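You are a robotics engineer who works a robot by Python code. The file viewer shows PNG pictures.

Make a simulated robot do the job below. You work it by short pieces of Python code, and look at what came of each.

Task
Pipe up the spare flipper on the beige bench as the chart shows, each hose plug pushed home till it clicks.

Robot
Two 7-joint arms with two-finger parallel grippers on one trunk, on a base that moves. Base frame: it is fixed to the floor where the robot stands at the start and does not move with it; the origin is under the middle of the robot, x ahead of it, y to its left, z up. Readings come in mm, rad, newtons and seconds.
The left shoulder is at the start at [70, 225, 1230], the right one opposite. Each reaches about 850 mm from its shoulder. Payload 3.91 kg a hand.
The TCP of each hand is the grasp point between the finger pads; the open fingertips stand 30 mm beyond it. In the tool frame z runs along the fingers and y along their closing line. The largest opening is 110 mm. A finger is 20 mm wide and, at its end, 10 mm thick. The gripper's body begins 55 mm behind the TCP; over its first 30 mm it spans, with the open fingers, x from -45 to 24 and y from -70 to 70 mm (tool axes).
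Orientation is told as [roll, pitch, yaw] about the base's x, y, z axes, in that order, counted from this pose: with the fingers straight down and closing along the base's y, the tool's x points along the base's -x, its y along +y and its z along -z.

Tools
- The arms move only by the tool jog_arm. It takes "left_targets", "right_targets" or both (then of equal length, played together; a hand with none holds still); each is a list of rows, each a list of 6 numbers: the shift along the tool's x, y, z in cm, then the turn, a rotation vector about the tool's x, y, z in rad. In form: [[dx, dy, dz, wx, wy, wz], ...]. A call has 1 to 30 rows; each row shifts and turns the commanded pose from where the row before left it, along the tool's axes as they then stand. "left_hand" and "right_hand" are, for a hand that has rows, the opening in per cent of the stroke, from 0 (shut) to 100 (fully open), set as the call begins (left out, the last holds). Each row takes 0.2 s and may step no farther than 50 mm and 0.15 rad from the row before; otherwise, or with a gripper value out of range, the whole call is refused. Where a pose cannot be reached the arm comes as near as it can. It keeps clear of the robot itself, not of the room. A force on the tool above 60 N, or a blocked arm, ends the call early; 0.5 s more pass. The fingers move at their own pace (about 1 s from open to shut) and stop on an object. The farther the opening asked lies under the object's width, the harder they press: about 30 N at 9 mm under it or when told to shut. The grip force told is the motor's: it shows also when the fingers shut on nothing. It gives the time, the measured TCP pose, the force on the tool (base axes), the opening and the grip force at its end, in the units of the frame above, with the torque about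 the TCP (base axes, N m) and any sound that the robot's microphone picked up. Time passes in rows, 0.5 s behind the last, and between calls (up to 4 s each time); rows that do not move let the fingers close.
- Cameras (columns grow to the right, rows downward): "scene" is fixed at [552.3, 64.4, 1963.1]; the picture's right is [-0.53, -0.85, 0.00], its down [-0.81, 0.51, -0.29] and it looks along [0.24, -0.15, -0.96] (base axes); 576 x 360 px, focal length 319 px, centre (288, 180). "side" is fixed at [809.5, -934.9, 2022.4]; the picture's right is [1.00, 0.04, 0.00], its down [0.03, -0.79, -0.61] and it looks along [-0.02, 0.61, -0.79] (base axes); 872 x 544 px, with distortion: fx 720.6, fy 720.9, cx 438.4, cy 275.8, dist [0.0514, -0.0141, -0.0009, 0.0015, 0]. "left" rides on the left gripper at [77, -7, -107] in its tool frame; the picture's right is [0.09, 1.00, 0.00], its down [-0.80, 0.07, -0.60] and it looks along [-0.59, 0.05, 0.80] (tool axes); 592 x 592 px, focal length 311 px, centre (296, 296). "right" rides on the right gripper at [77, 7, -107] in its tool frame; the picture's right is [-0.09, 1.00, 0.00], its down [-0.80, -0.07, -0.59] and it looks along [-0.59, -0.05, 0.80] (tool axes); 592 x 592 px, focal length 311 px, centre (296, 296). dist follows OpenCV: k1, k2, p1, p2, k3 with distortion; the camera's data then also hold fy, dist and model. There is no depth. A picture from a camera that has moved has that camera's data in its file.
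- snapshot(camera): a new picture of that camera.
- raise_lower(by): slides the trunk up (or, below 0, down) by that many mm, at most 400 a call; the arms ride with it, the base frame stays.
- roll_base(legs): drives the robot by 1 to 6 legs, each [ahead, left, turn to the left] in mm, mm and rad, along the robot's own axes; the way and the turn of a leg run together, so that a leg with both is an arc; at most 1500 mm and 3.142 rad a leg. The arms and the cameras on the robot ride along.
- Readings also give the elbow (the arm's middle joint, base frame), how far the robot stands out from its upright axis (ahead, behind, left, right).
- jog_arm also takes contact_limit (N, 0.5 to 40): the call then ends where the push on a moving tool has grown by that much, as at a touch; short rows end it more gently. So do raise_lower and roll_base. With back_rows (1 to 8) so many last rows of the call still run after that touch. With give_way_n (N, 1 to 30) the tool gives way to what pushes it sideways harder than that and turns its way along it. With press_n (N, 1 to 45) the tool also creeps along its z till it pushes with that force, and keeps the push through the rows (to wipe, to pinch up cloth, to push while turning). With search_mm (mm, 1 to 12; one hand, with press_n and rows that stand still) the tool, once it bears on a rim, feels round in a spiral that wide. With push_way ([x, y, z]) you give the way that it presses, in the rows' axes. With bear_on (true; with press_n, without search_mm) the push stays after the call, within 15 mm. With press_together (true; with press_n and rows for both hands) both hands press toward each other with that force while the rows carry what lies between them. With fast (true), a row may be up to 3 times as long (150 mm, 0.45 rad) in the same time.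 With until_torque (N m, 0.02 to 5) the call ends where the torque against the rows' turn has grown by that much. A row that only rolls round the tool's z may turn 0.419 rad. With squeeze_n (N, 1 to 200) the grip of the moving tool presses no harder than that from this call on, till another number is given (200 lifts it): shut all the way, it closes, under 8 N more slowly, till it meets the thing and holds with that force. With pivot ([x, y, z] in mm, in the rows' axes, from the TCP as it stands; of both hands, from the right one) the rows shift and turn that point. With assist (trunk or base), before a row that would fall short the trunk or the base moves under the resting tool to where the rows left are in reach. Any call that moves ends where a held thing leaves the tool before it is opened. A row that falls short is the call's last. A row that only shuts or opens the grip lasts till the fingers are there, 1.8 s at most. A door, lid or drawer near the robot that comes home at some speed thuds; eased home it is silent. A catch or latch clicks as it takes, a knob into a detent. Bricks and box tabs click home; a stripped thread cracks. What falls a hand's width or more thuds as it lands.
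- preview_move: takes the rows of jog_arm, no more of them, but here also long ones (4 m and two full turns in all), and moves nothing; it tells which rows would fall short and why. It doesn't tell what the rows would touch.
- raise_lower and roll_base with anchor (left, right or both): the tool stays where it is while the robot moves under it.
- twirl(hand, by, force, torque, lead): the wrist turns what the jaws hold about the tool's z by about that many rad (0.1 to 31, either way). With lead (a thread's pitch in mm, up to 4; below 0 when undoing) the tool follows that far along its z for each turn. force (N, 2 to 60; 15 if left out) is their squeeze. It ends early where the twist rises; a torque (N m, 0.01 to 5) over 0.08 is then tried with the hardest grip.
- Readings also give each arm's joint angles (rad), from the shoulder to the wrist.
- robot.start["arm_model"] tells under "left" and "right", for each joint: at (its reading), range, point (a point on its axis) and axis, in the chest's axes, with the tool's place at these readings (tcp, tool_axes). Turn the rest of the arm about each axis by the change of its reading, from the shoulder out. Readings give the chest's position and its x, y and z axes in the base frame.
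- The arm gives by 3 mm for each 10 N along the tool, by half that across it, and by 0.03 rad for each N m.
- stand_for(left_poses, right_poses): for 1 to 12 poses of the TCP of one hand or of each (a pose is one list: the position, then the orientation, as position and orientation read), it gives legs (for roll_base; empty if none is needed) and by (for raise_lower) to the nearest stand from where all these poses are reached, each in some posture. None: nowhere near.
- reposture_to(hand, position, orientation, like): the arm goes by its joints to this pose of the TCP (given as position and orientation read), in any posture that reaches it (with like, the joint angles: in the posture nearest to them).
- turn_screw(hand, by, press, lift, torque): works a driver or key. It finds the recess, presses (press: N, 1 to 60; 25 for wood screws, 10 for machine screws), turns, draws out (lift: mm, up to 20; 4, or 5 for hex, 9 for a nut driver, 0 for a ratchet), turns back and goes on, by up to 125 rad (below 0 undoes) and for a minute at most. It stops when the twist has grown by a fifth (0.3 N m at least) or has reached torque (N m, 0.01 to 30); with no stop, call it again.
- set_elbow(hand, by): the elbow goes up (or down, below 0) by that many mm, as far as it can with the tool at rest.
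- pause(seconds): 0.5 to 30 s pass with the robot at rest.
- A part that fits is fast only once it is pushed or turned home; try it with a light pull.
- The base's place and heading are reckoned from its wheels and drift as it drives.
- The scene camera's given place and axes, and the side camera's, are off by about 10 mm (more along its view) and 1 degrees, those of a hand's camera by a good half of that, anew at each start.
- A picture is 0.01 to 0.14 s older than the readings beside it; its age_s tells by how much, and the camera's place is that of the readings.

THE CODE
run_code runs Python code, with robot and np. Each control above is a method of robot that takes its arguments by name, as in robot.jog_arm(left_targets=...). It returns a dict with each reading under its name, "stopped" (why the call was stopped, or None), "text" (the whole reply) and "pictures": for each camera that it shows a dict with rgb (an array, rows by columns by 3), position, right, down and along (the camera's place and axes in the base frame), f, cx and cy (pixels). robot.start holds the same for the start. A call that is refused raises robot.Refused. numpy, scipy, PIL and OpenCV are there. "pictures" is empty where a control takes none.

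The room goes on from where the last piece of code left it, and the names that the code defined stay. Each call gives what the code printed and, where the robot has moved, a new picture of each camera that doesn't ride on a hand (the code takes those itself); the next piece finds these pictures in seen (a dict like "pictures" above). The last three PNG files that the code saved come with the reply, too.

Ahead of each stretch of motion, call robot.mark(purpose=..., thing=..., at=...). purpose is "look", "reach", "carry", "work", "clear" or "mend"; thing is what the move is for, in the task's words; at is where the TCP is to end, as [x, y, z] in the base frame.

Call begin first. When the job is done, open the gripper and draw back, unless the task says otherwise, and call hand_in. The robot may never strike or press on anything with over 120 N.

Request:
begin()

```text
The code runs in /workdir/runs/start0.
t: 0.0
left_position: [429.8, 112.0, 1237.7]
left_orientation: [0.0, 0.002, 0.001]
left_contact_force: [0.0, 1.2, -0.6]
left_ft_torque: [0.03, -0.01, 0.0]
left_width: 110.2
left_gripper_force: 0.0
left_joint angles: [2.649, 0.394, -2.082, 1.726, -1.461, 0.948, 2.688]
left_elbow: [213.2, 322.1, 1475.8]
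right_position: [399.9, -194.7, 1220.3]
right_orientation: [-0.001, -0.001, -0.001]
right_contact_force: [0.9, 0.7, -0.3]
right_ft_torque: [0.02, -0.01, -0.06]
right_width: 109.9
right_gripper_force: 0.1
right_joint angles: [-0.276, 2.553, 0.817, 1.967, -1.353, 0.953, 2.642]
right_elbow: [152.0, -378.8, 1476.9]
trunk travel left (down, up): [-725.0, 215.0]
robot x, y, heading: [0.5, 2.4, -0.002]
stands out: [481.0, 265.0, 397.0, 457.0]
chest position: [3.7, 0.8, 1229.1]
chest axes: [[1.0, 0.0, -0.0033], [0.0, 1.0, 0.0004], [0.0033, -0.0004, 1.0]]
at 0 s; pictures: scene, side
```

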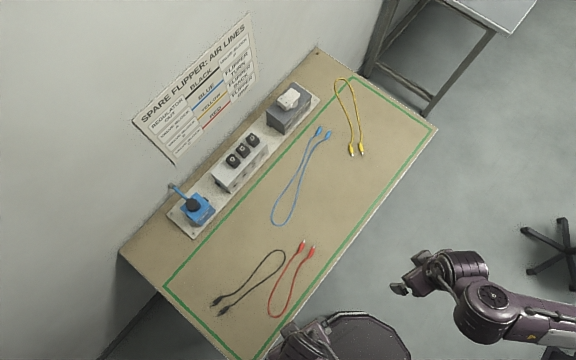

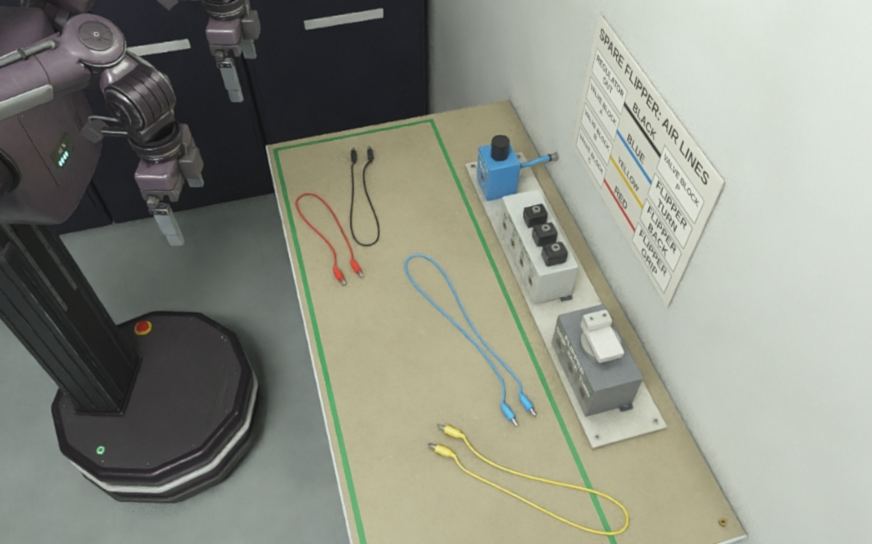

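```python
from PIL import Image
import cv2, json
print(robot.start.keys())
print(robot.start['arm_model'])
P={}
for c in ['scene','side','left','right']:
    r=robot.snapshot(camera=c)
    P[c]=r['pictures'][c]
    print(c,{k:v for k,v in P[c].items() if k!='rgb'})
Image.fromarray(P['left']['rgb']).save('l.png')
Image.fromarray(P['right']['rgb']).save('r.png')
im=Image.fromarray(P['scene']['rgb']).crop((110,0,450,360)).resize((340*4,360*4),Image.LANCZOS); im.save('s.png')
```

```text
dict_keys(['stopped', 'text', 't', 'left_position', 'left_orientation', 'left_contact_force', 'left_ft_torque', 'left_width', 'left_gripper_force', 'left_joint angles', 'left_elbow', 'right_position', 'right_orientation', 'right_contact_force', 'right_ft_torque', 'right_width', 'right_gripper_force', 'right_joint angles', 'right_elbow', 'trunk travel left (down, up)', 'robot x, y, heading', 'stands out', 'chest position', 'chest axes', 'pictures', 'arm_model'])
{'left': {'at': [2.64871, 0.39427, -2.08218, 1.72561, -1.46154, 0.94806, 2.68851], 'range': [[-1.15192, 2.96706], [-0.40143, 2.56563], [-2.56563, 2.56563], [0.03491, 2.51327], [-1.46608, 1.46608], [-2.00713, 2.00713], [-3.00197, 3.00197]], 'point': [[65.9, 155.5, 0.4], [65.9, 225.5, 0.3], [105.0, 260.1, 73.6], [207.9, 324.7, 246.0], [365.2, 86.2, 245.1], [420.2, 112.9, 201.7], [420.5, 112.9, 146.7]], 'axis': [[0.0, -1.0, 0.0004], [-0.8826, 0.0002, 0.4702], [-0.4341, -0.3845, -0.8147], [0.6813, 0.4515, -0.5762], [-0.5198, -0.2557, -0.8151], [-0.438, 0.899, -0.0027], [-0.0056, 0.0003, 1.0]], 'slides': [False, False, False, False, False, False, False], 'tcp': [421.3, 112.8, 11.7], 'tool_axes': [[-1.0, -0.0003, -0.0056], [-0.0002, 1.0, -0.0003], [0.0056, -0.0003, -1.0]]}, 'right': {'at': [-0.27629, 2.55429, 0.81612, 1.96716, -1.35333, 0.95295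, 2.64295], 'range': [[-1.15192, 2.96706], [-0.40143, 2.56563], [-2.56563, 2.56563], [0.03491, 2.51327], [-1.46608, 1.46608], [-2.00713, 2.00713], [-3.00197, 3.00197]], 'point': [[65.9, -154.5, 0.5], [65.9, -224.5, 0.5], [86.1, -274.4, 72.7], [148.6, -378.5, 245.1], [336.1, -163.7, 226.8], [390.0, -193.0, 183.7], [390.4, -193.0, 128.7]], 'axis': [[0.0, -1.0, 0.0004], [-0.963, 0.0001, 0.2697], [0.2245, -0.5538, 0.8018], [-0.5991, 0.5705, 0.5618], [0.5037, -0.2768, 0.8183], [0.4784, 0.8781, 0.0025], [0.006, -0.0004, -1.0]], 'slides': [False, False, False, False, False, False, False], 'tcp': [391.2, -193.0, -6.3], 'tool_axes': [[-1.0, 0.0002, -0.006], [0.0002, 1.0, -0.0004], [0.006, -0.0004, -1.0]]}}
scene {'position': array([ 552.3,   64.4, 1963.1]), 'right': array([-0.5277, -0.8494,  0.    ]), 'down': array([-0.8137,  0.5055, -0.287 ]), 'along': array([ 0.2438, -0.1515, -0.9579]), 'f': 319.1, 'cx': 288.0, 'cy': 180.0, 'age_s': 0.021}
side {'position': array([ 809.5, -934.9, 2022.4]), 'right': array([0.9992, 0.0388, 0.    ]), 'down': array([ 0.0308, -0.794 , -0.6071]), 'along': array([-0.0235,  0.6066, -0.7946]), 'f': 720.6, 'cx': 438.4, 'cy': 275.8, 'fy': 720.9, 'dist': array([ 0.0514, -0.0141, -0.0009,  0.0015,  0.    ]), 'model': 'radial', 'age_s': 0.041}
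left {'position': array([ 352.2,  105.4, 1345.4]), 'right': array([-8.800e-02,  9.961e-01, -9.000e-04]), 'down': array([0.8011, 0.0714, 0.5943]), 'along': array([ 0.592 ,  0.0515, -0.8043]), 'f': 310.8, 'cx': 296.0, 'cy': 296.0, 'age_s': 0.046}
right {'position': array([ 322.4, -187.7, 1326.2]), 'right': array([ 8.89e-02,  9.96e-01, -2.00e-04]), 'down': array([ 0.8013, -0.0714,  0.5941]), 'along': array([ 0.5917, -0.053 , -0.8045]), 'f': 310.8, 'cx': 296.0, 'cy': 296.0, 'age_s': 0.037}
at 0 s; pictures: l.png, r.png, s.png
```

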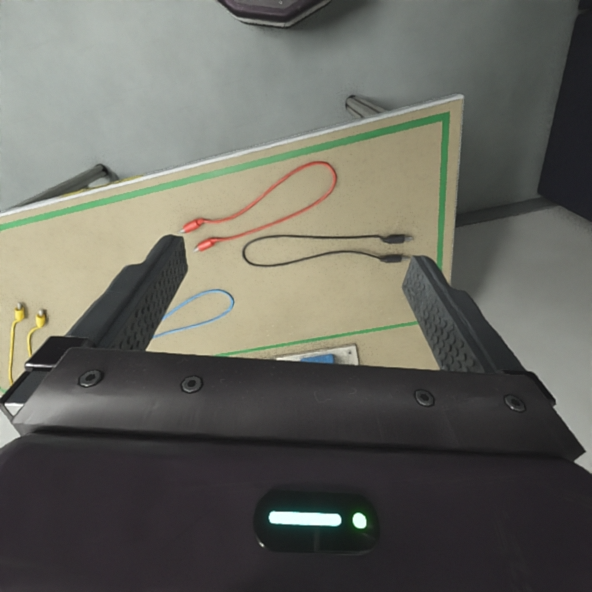

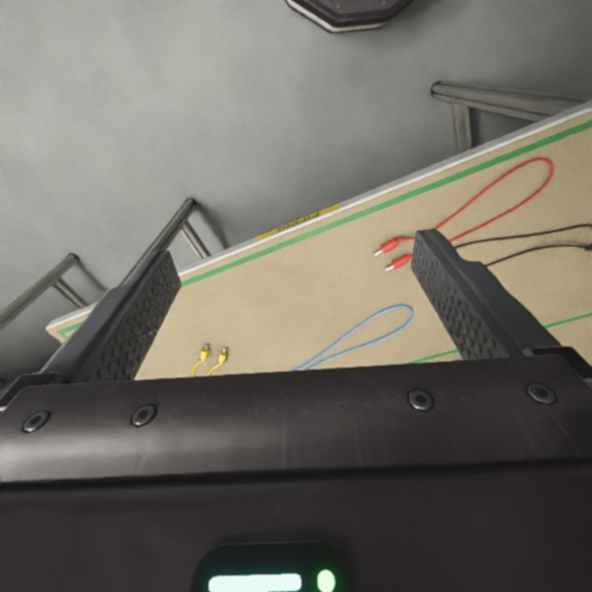

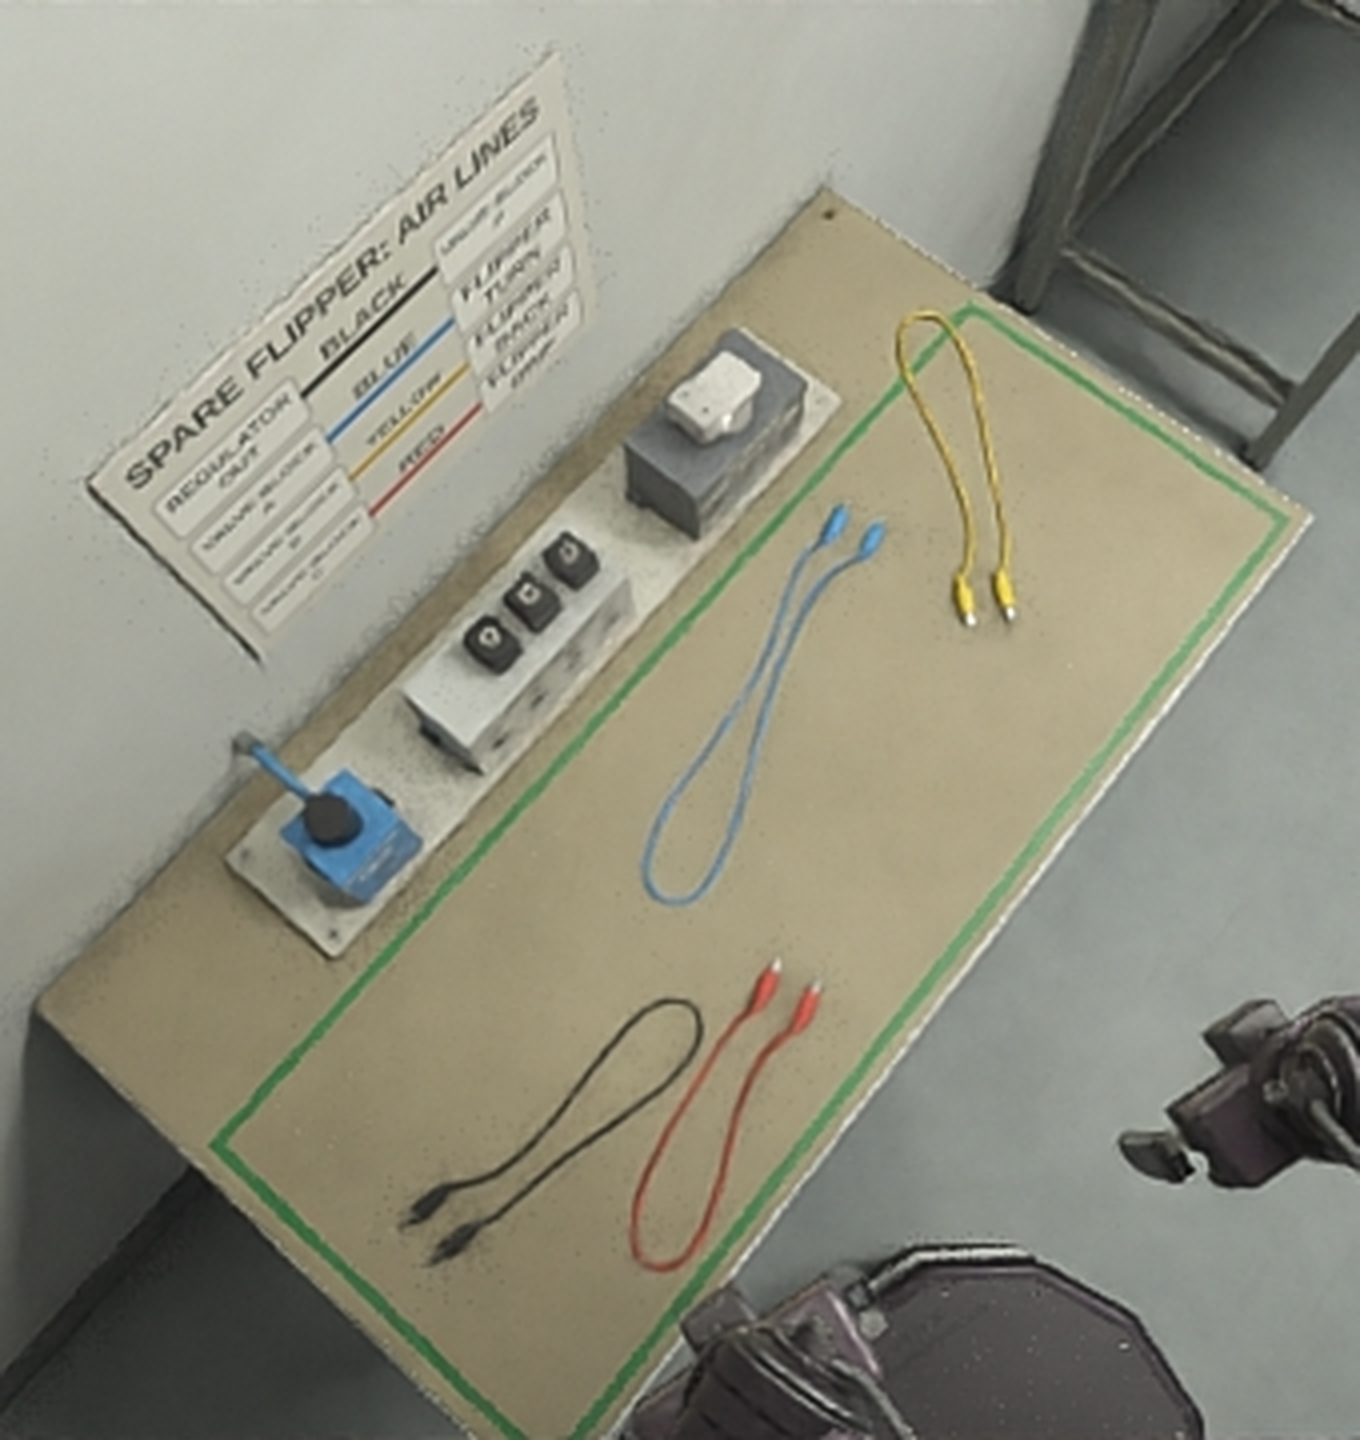

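```python
def avg(c,n=6):
    ps=[robot.snapshot(camera=c)['pictures'][c] for i in range(n)]
    p=dict(ps[-1]); p['rgb']=np.mean([q['rgb'].astype(float) for q in ps],0).round().astype(np.uint8); return p
def crop(p,box,s,name):
    im=Image.fromarray(p['rgb'] if isinstance(p,dict) else p).crop(box); im=im.resize((int(im.width*s),int(im.height*s)),Image.BICUBIC); im.save(name)
for c in P: P[c]=avg(c)
P0=dict(P)
crop(P['side'],(560,10,740,320),4,'a.png')
crop(P['side'],(450,120,680,460),4,'b.png')
crop(P['side'],(270,130,560,480),4,'c.png')
```

```text
at 0 s; pictures: a.png, b.png, c.png
```

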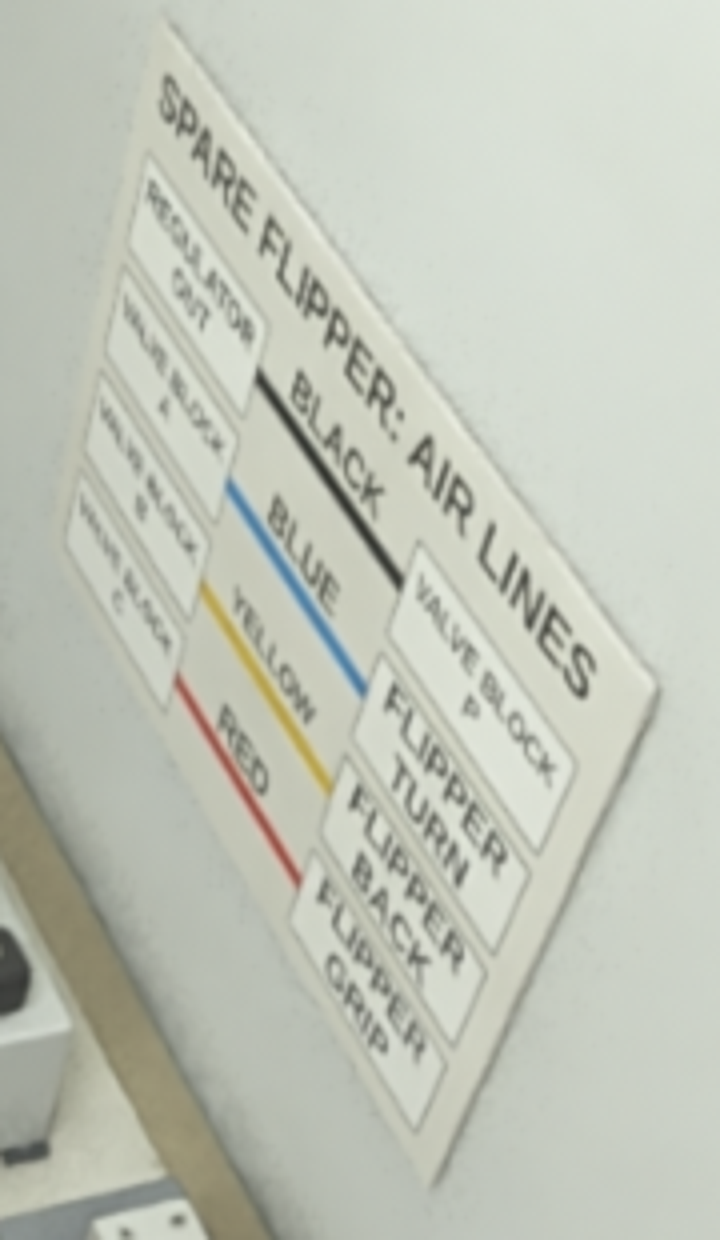

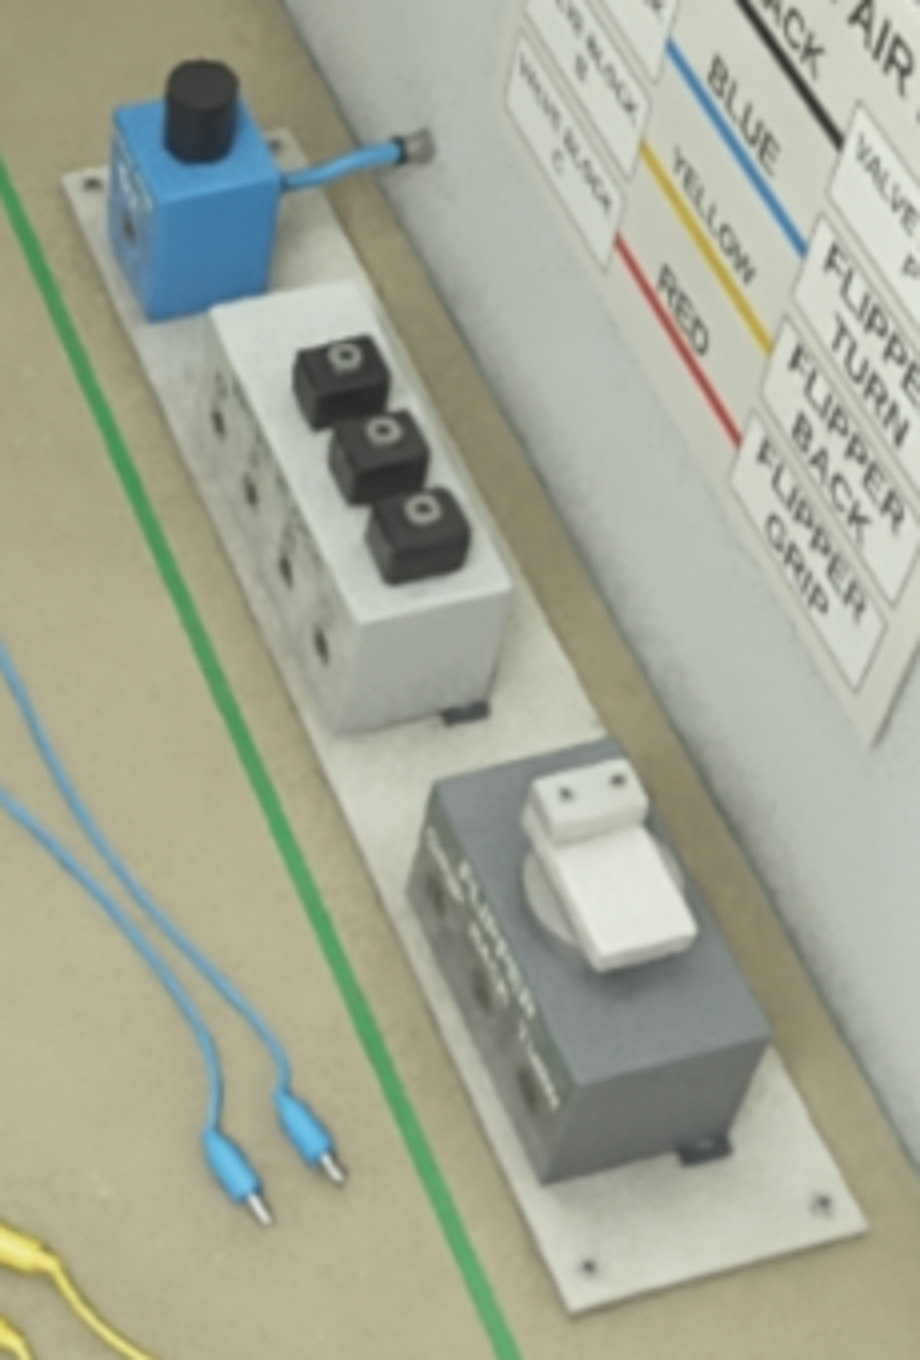

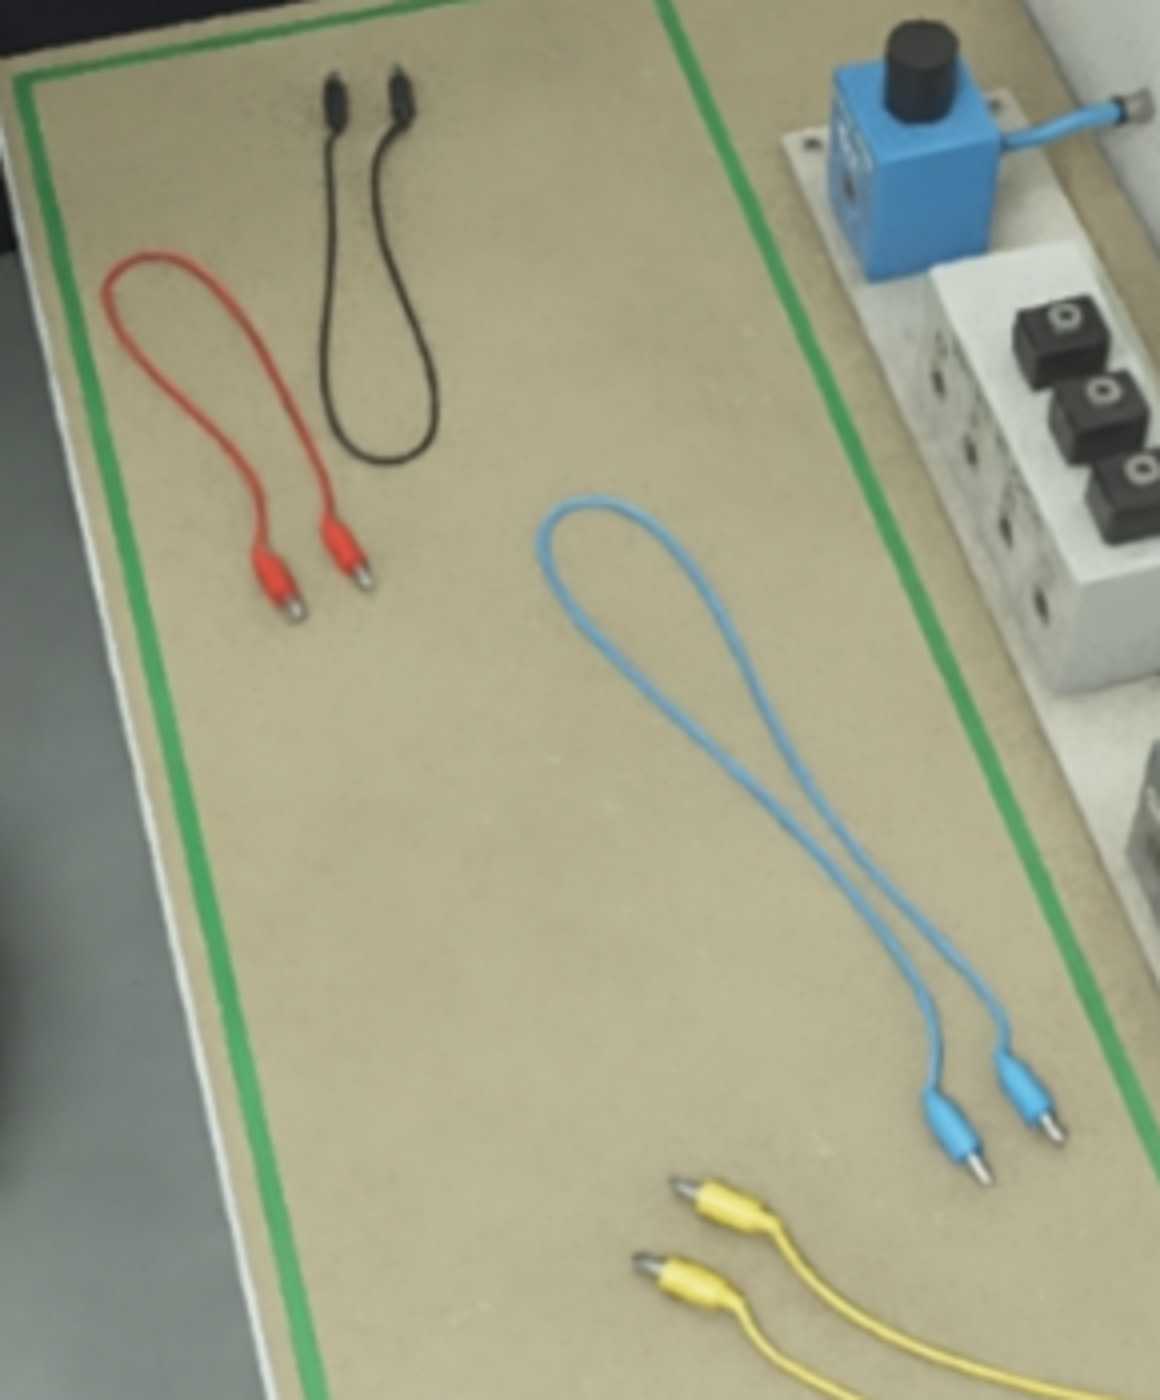

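```python
crop(P['left'],(160,80,480,380),4,'a.png')
crop(P['right'],(160,130,592,390),3,'b.png')
crop(P['scene'],(150,60,380,330),5,'c.png')
```

```text
at 0 s; pictures: a.png, b.png, c.png
```

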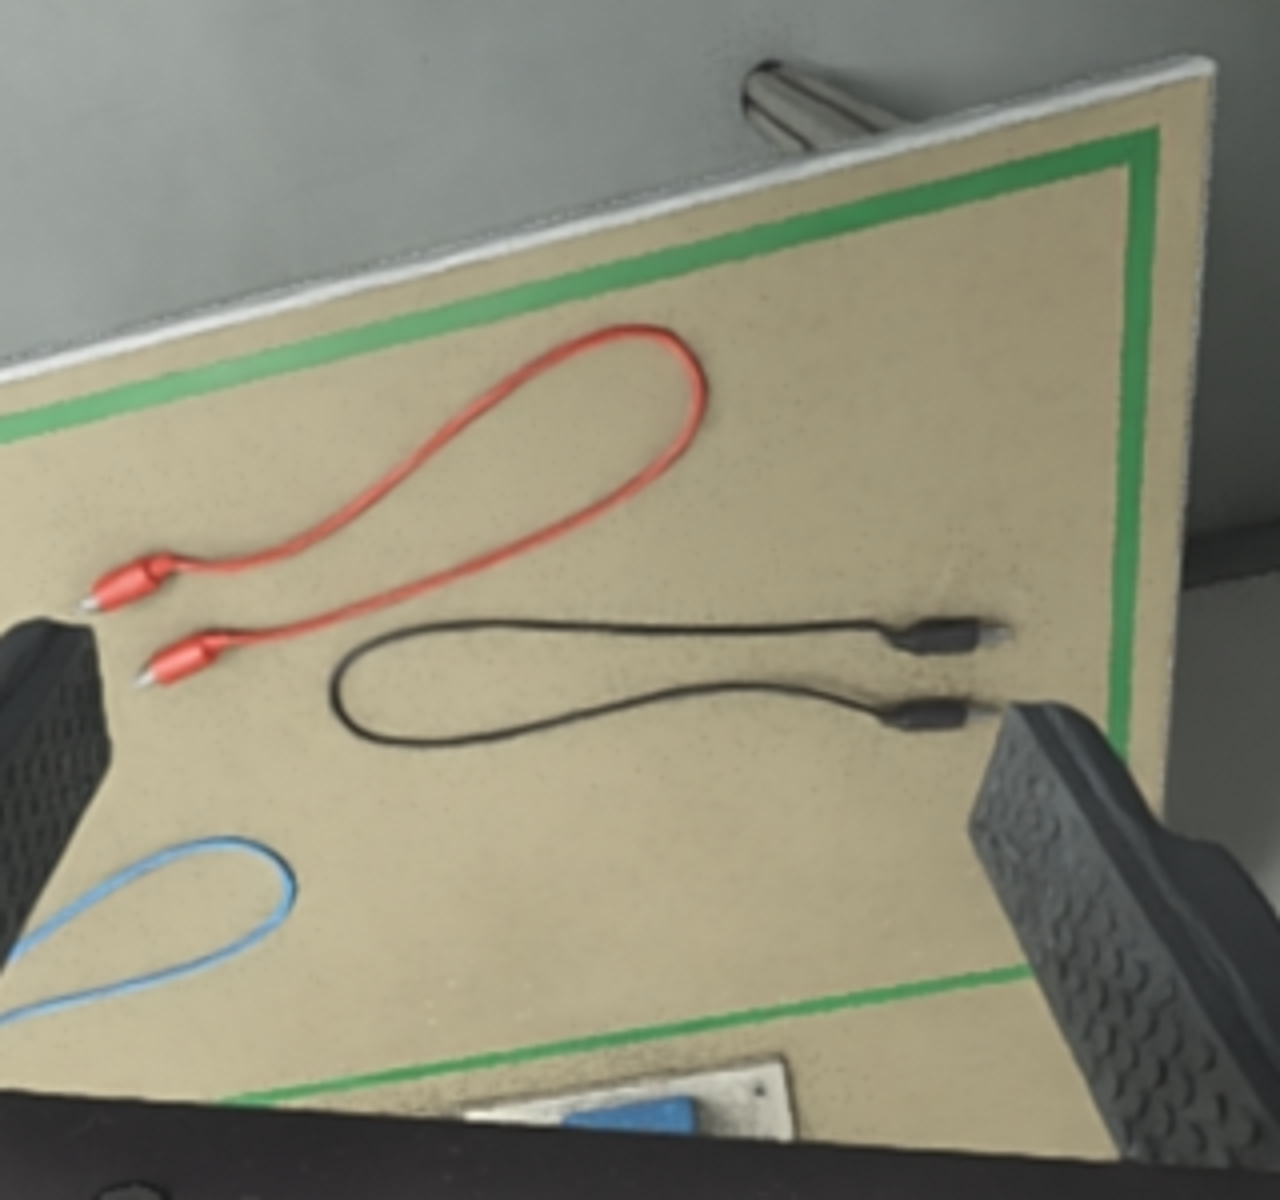

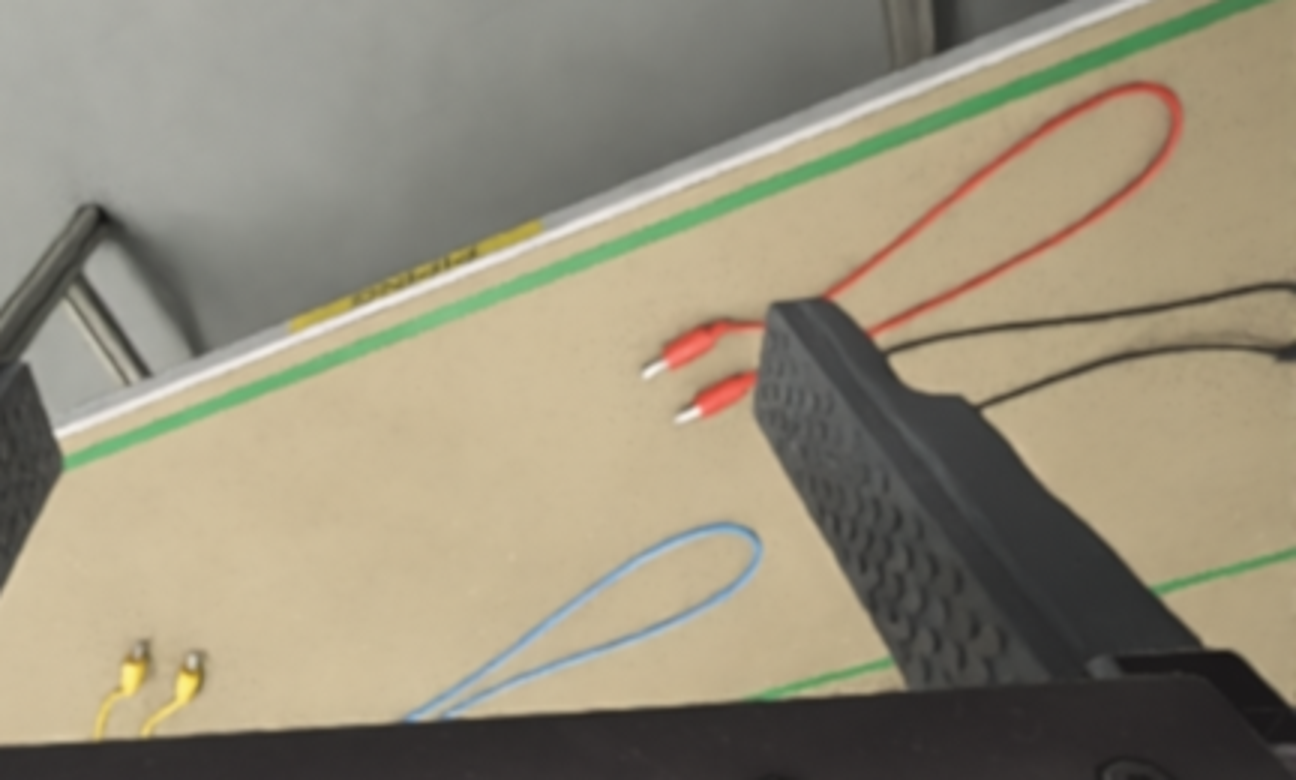

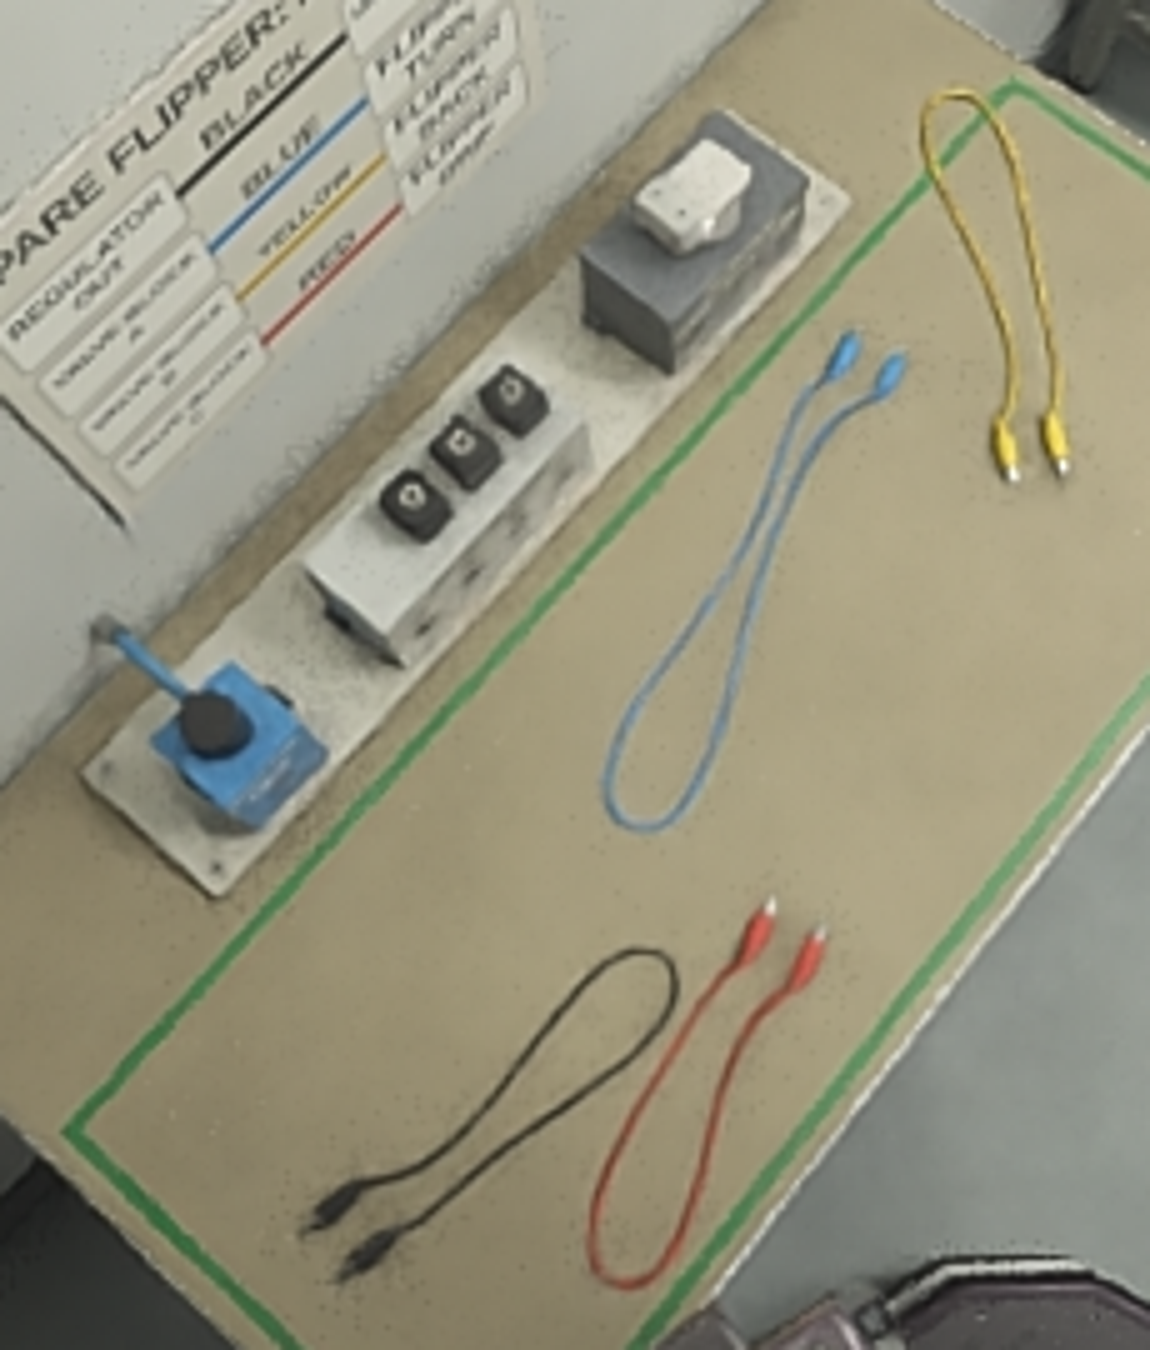

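```python
from scipy.spatial.transform import Rotation as Rot
from scipy.optimize import least_squares
np.set_printoptions(precision=3,suppress=True,linewidth=160)
def camR(p):
    R=np.array([p['right'],p['down'],p['along']]).T
    u,_,vt=np.linalg.svd(R); return u@vt
def proj(p,X):
    X=np.atleast_2d(np.asarray(X,float)); c=(X-p['position'])@camR(p)
    x=c[:,0]/c[:,2]; y=c[:,1]/c[:,2]
    if 'dist' in p:
        k1,k2,p1,p2,k3=p['dist']; r2=x*x+y*y; g=1+k1*r2+k2*r2*r2
        x,y=x*g+2*p1*x*y+p2*(r2+2*x*x), y*g+p1*(r2+2*y*y)+2*p2*x*y
    return np.squeeze(np.stack([p['f']*x+p['cx'],p.get('fy',p['f'])*y+p['cy']],1))
def ray(p,uv):
    x=(uv[0]-p['cx'])/p['f']; y=(uv[1]-p['cy'])/p.get('fy',p['f'])
    if 'dist' in p:
        x,y=cv2.undistortPoints(np.array([[[x,y]]],float),np.eye(3),p['dist'])[0,0]
    d=camR(p)@np.array([x,y,1.]); return d/np.linalg.norm(d)
def onz(p,uv,z):
    d=ray(p,uv); return p['position']+d*(z-p['position'][2])/d[2]
def onplane(p,uv,X0,n):
    d=ray(p,uv); return p['position']+d*((np.array(X0)-p['position'])@n)/(d@n)
def tri(obs):
    A=np.zeros((3,3)); b=np.zeros(3)
    for p,uv in obs:
        d=ray(p,uv); M=np.eye(3)-np.outer(d,d); A+=M; b+=M@p['position']
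    return np.linalg.solve(A,b)
def adj(p,e):
    q=dict(p); R=camR(p); q['position']=p['position']+R@e[:3]; R2=R@Rot.from_rotvec(e[3:]).as_matrix()
    q['right'],q['down'],q['along']=R2.T; return q
sc=lambda x,y:('side',(270+x/4,130+y/4)); sb=lambda x,y:('side',(450+x/4,120+y/4))
cc=lambda x,y:('scene',(150+x/5,60+y/5)); cs=lambda x,y:('scene',(110+x/4,y/4))
la=lambda x,y:('left',(160+x/4,80+y/4)); rb=lambda x,y:('right',(160+x/3,130+y/3))
OBS={
'R1':[sc(275,575),cc(808,962),la(120,586),rb(686,348)],
'R2':[sc(345,548),cc(757,935),la(180,659),rb(724,394)],
'R1t':[sc(300,618),cc(823,927),la(78,610),rb(644,375)],
'R2t':[sc(370,587),cc(772,898),la(137,684),rb(676,420)],
'K1':[sc(335,100),cc(369,1251),la(945,636)],
'K2':[sc(402,97),cc(335,1207),la(935,714)],
'B1':[sc(952,1128),cc(891,370)],'B2':[sc(1026,1088),cc(846,350)],
'Y1':[sc(728,1204),cc(1004,443),rb(190,682)],'Y2':[sc(690,1282),cc(1055,435),rb(135,672)],
'gNL':[sc(22,78),la(1143,148)],'gFL':[('side',(433,122)),cc(75,1130)],
'sFL':[sb(92,184),cc(216,868),la(760,1089)],'sBL':[sb(275,146),cc(106,768)],'sFR':[sb(589,1267),cc(824,201)],
'so1':[sb(344,356),cc(412,497)],'so2':[sb(383,430),cc(461,442)],'so3':[sb(422,508),cc(510,390)],
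'knob':[sb(202,78),cc(212,722)],
'vFL':[sb(210,310),cc(388,630)],'vFR':[sb(358,620),cc(585,415)],
'fFL':[sb(437,782),cc(670,325)],'fFR':[sb(577,1078),cc(810,180)],'fBR':[sb(770,1032),cc(718,110)],'fBL':[sb(615,738),cc(580,250)],
'rFL':[sb(113,108),cc(230,808)],'rFR':[sb(152,205),cc(303,722)],
'hole':[('side',(722.5,522.5)),cs(829,214)],
}
names=list(OBS); cams=['scene','side','left','right']
X0=np.array([tri([(P0[c],uv) for c,uv in OBS[n]]) for n in names])
flat=['R1','R2','K1','K2','B1','B2','Y1','Y2','R1t','R2t']; flat0=['gNL','gFL','hole']
def res(v):
    E=v[:24].reshape(4,6); X=v[25:].reshape(-1,3); Q={c:adj(P0[c],E[i]) for i,c in enumerate(cams)}
    r=[]
    for i,n in enumerate(names):
        for c,uv in OBS[n]: r+=list((proj(Q[c],X[i])-uv)/0.6)
        if n in flat: r.append((X[i,2]-v[24]-7)/1.0)
        if n in flat0: r.append((X[i,2]-v[24])/1.0)
    for i in range(4):
        s=1 if i<2 else .55
        r+=list(E[i,:3]/(7*s))+list(E[i,3:]/(0.011*s))
    return np.array(r)
s=least_squares(res,np.r_[np.zeros(24),800,X0.ravel()],loss='soft_l1',x_scale='jac')
E0=s.x[:24].reshape(4,6); print(E0, s.x[24], s.cost)
XX=dict(zip(names,s.x[25:].reshape(-1,3)))
Q0={c:adj(P0[c],E0[i]) for i,c in enumerate(cams)}
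for i,n in enumerate(names): print(n,XX[n].round(1),X0[i].round(1),[ (proj(Q0[c],XX[n])-uv).round(1).tolist() for c,uv in OBS[n]])
```

```text
[[  1.401  -5.666 -19.967   0.003   0.003  -0.   ]
 [  0.18    3.519   5.941   0.003   0.002  -0.   ]
 [ -0.668  -1.476  -3.275   0.003  -0.001  -0.   ]
 [  1.907   0.493   3.578   0.      0.003   0.003]] 854.0814482979862 26.718508053053966
R1 [576.7 -52.7 861.8] [575.6 -50.1 861.5] [[-0.0, 0.6], [0.3, -0.8], [0.7, -0.3], [0.1, 0.1]]
R2 [609.  -30.8 861. ] [608.4 -28.5 859.8] [[-0.3, -0.4], [0.1, -0.1], [0.7, -0.2], [-1.4, 0.4]]
R1t [591.5 -74.2 860.1] [590.8 -71.8 856.9] [[-0.1, -0.9], [0.2, -0.8], [-0.4, 0.5], [0.2, -0.5]]
R2t [624.6 -53.5 859.7] [624.4 -51.3 856.7] [[-0.1, -0.6], [0.2, -0.0], [-0.7, 0.1], [0.2, 0.1]]
K1 [569.6 294.9 861.2] [569.  293.3 866.4] [[0.2, 0.4], [0.2, 0.7], [0.1, 0.2]]
K2 [607.2 300.8 861. ] [605.8 299.6 865. ] [[-0.1, -0.1], [0.0, 0.1], [-0.1, 0.1]]
B1 [ 912.1 -345.6  861.3] [ 911.1 -339.2  846.8] [[0.1, 0.2], [-0.1, 0.7]]
B2 [ 945.2 -325.   861.4] [ 943.8 -318.8  847.7] [[0.1, 0.3], [-0.4, 0.6]]
Y1 [ 814.7 -385.5  861.2] [ 813.6 -383.3  858.3] [[0.2, 0.1], [0.4, 1.0], [0.1, 0.0]]
Y2 [ 799.8 -421.9  861.5] [ 798.5 -419.6  859. ] [[0.4, 0.1], [0.3, 1.0], [0.1, -0.2]]
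gNL [385.6 314.  854.3] [385.4 308.  863.9] [[1.0, 0.0], [-0.0, -0.3]]
gFL [745.6 426.9 853.9] [741.2 428.1 851.4] [[-0.5, -0.1], [-0.2, -0.8]]
sFL [845.1 266.4 865.8] [841.4 265.9 869.2] [[0.1, -0.1], [-0.1, 0.5], [-0.3, -0.0]]
sBL [949.4 298.9 868. ] [945.2 301.6 863.9] [[0.1, -0.0], [0.1, 0.1]]
sFR [1064.  -385.1  860.4] [1064.9 -377.8  840.4] [[0.1, -0.0], [0.1, 0.1]]
so1 [963.2  21.2 991.8] [959.8  27.4 983.8] [[-0.0, 0.0], [-0.0, -0.0]]
so2 [979.5 -25.8 992.2] [976.7 -19.  983.1] [[0.1, -0.0], [0.1, 0.1]]
so3 [995.1 -72.7 991.8] [992.6 -65.5 981.6] [[0.1, -0.0], [0.1, 0.1]]
knob [ 895.5  201.8 1003.6] [890.6 204.9 999.5] [[-0.5, 0.2], [-0.6, -0.7]]
vFL [902.   79.3 960.5] [898.3  84.6 954. ] [[-0.0, 0.0], [-0.0, -0.0]]
vFR [ 967.6 -112.2  956.9] [ 965.1 -104.8  945.6] [[-0.0, 0.0], [-0.0, -0.0]]
fFL [ 998.5 -199.5  953.4] [ 996.2 -191.9  939.6] [[-0.2, 0.1], [-0.4, -0.4]]
fFR [1045.6 -347.1  956.1] [1043.8 -339.8  938. ] [[-0.3, 0.1], [-0.8, -0.9]]
fBR [1127.9 -321.8  955.8] [1128.  -314.2  938.1] [[-0.1, 0.1], [-0.2, -0.3]]
fBL [1079.1 -175.   957.5] [1078.  -167.2  943.8] [[0.1, -0.0], [0.1, 0.1]]
rFL [851.9 223.2 962.3] [847.4 225.9 959. ] [[-0.3, 0.1], [-0.3, -0.3]]
rFR [874.2 156.2 957.8] [871.1 160.4 953.6] [[0.4, -0.1], [0.6, 0.6]]
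hole [1248.7 -520.   853.9] [1254.1 -513.9  826.8] [[-0.0, -0.1], [0.3, -0.3]]
at 0 s; pictures: none, as the robot has not moved
```

```python
ZB=854.0
d=XX['sFL']-XX['sFR']; TH=np.arctan2(-d[0],d[1]); print(np.degrees(TH))
def B2W(u,v,z=0): return np.array([u*np.cos(TH)-v*np.sin(TH),u*np.sin(TH)+v*np.cos(TH),z])
def W2B(X): return np.array([X[0]*np.cos(TH)+X[1]*np.sin(TH),-X[0]*np.sin(TH)+X[1]*np.cos(TH),X[2]])
for n in names: print(n,W2B(XX[n]).round(0),end='; ')
print()
U=B2W(1,0,0)
for n,uv,uu in [('OUT',sb(128,226),878),('v1',sb(217,419),882),('v2',sb(250,492),882),('v3',sb(285,567),882),('v4',sb(320,645),882),('f1',sb(435,885),883),('f2',sb(483,990),883),('f3',sb(531,1095),883)]:
    print(n,W2B(onplane(Q0['side'],uv[1],B2W(uu,0),U)).round(0))
# top-down rectified view
def topview(p,z=ZB+7,u0=420,u1=1060,v0=-920,v1=220,s=1.2):
    vv,uu=np.meshgrid(np.arange(v1,v0,-1/s),np.arange(u1,u0,-1/s))
    X=np.stack([uu*np.cos(TH)-vv*np.sin(TH),uu*np.sin(TH)+vv*np.cos(TH),0*uu+z],-1)
    uv=proj(p,X.reshape(-1,3)).reshape(*uu.shape,2).astype(np.float32)-0.5
    im=cv2.remap(p['rgb'],uv[...,0],uv[...,1],cv2.INTER_CUBIC)
    return im
def grid(im,u0,u1,v0,v1,s,step=100):
    im=im.copy()
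    for u in range(int(np.ceil(u0/step)*step),int(u1),step):
        y=int((u1-u)*s); cv2.line(im,(0,y),(8,y),(0,0,0),1); cv2.putText(im,str(u),(10,y+4),0,.4,(0,0,0))
        for v in range(int(np.ceil(v0/step)*step),int(v1),step):
            x=int((v1-v)*s); cv2.drawMarker(im,(x,y),(60,0,60),0,5,1)
    for v in range(int(np.ceil(v0/step)*step),int(v1),step):
        x=int((v1-v)*s); cv2.putText(im,str(v),(x-12,im.shape[0]-4),0,.4,(0,0,0))
    return im
Image.fromarray(grid(topview(Q0['side']),420,1060,-920,220,1.2)).save('a.png')
Image.fromarray(grid(topview(Q0['scene']),420,1060,-920,220,1.2)).save('b.png')
def faceview(p,u=882,v0=-680,v1=-40,z0=850,z1=1010,s=2.2):
    vv,zz=np.meshgrid(np.arange(v1,v0,-1/s),np.arange(z1,z0,-1/s)); uu=0*vv+u
    X=np.stack([uu*np.cos(TH)-vv*np.sin(TH),uu*np.sin(TH)+vv*np.cos(TH),zz],-1)
    uv=proj(p,X.reshape(-1,3)).reshape(*uu.shape,2).astype(np.float32)-0.5
    return cv2.remap(p['rgb'],uv[...,0],uv[...,1],cv2.INTER_CUBIC)
Image.fromarray(np.vstack([faceview(Q0['side']),faceview(Q0['scene'])])).save('c.png')
```

```text
18.569598575165728
R1 [ 530. -234.  862.]; R2 [ 568. -223.  861.]; R1t [ 537. -259.  860.]; R2t [ 575. -250.  860.]; K1 [634.  98. 861.]; K2 [671.  92. 861.]; B1 [ 755. -618.  861.]; B2 [ 792. -609.  861.]; Y1 [ 650. -625.  861.]; Y2 [ 624. -655.  861.]; gNL [466. 175. 854.]; gFL [843. 167. 854.]; sFL [886. -17. 866.]; sBL [995. -19. 868.]; sFR [ 886. -704.  860.]; so1 [ 920. -287.  992.]; so2 [ 920. -336.  992.]; so3 [ 920. -386.  992.]; knob [ 913.  -94. 1004.]; vFL [ 880. -212.  960.]; vFR [ 881. -415.  957.]; fFL [ 883. -507.  953.]; fFR [ 881. -662.  956.]; fBR [ 967. -664.  956.]; fBL [ 967. -510.  958.]; rFL [879. -60. 962.]; rFR [ 878. -130.  958.]; hole [1018. -891.  854.]; 
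OUT [878. -97. 911.]
v1 [ 882. -232.  899.]
v2 [ 882. -282.  897.]
v3 [ 882. -332.  898.]
v4 [ 882. -382.  896.]
f1 [ 883. -526.  896.]
f2 [ 883. -582.  895.]
f3 [ 883. -636.  894.]
at 0 s; pictures: a.png, b.png, c.png
```

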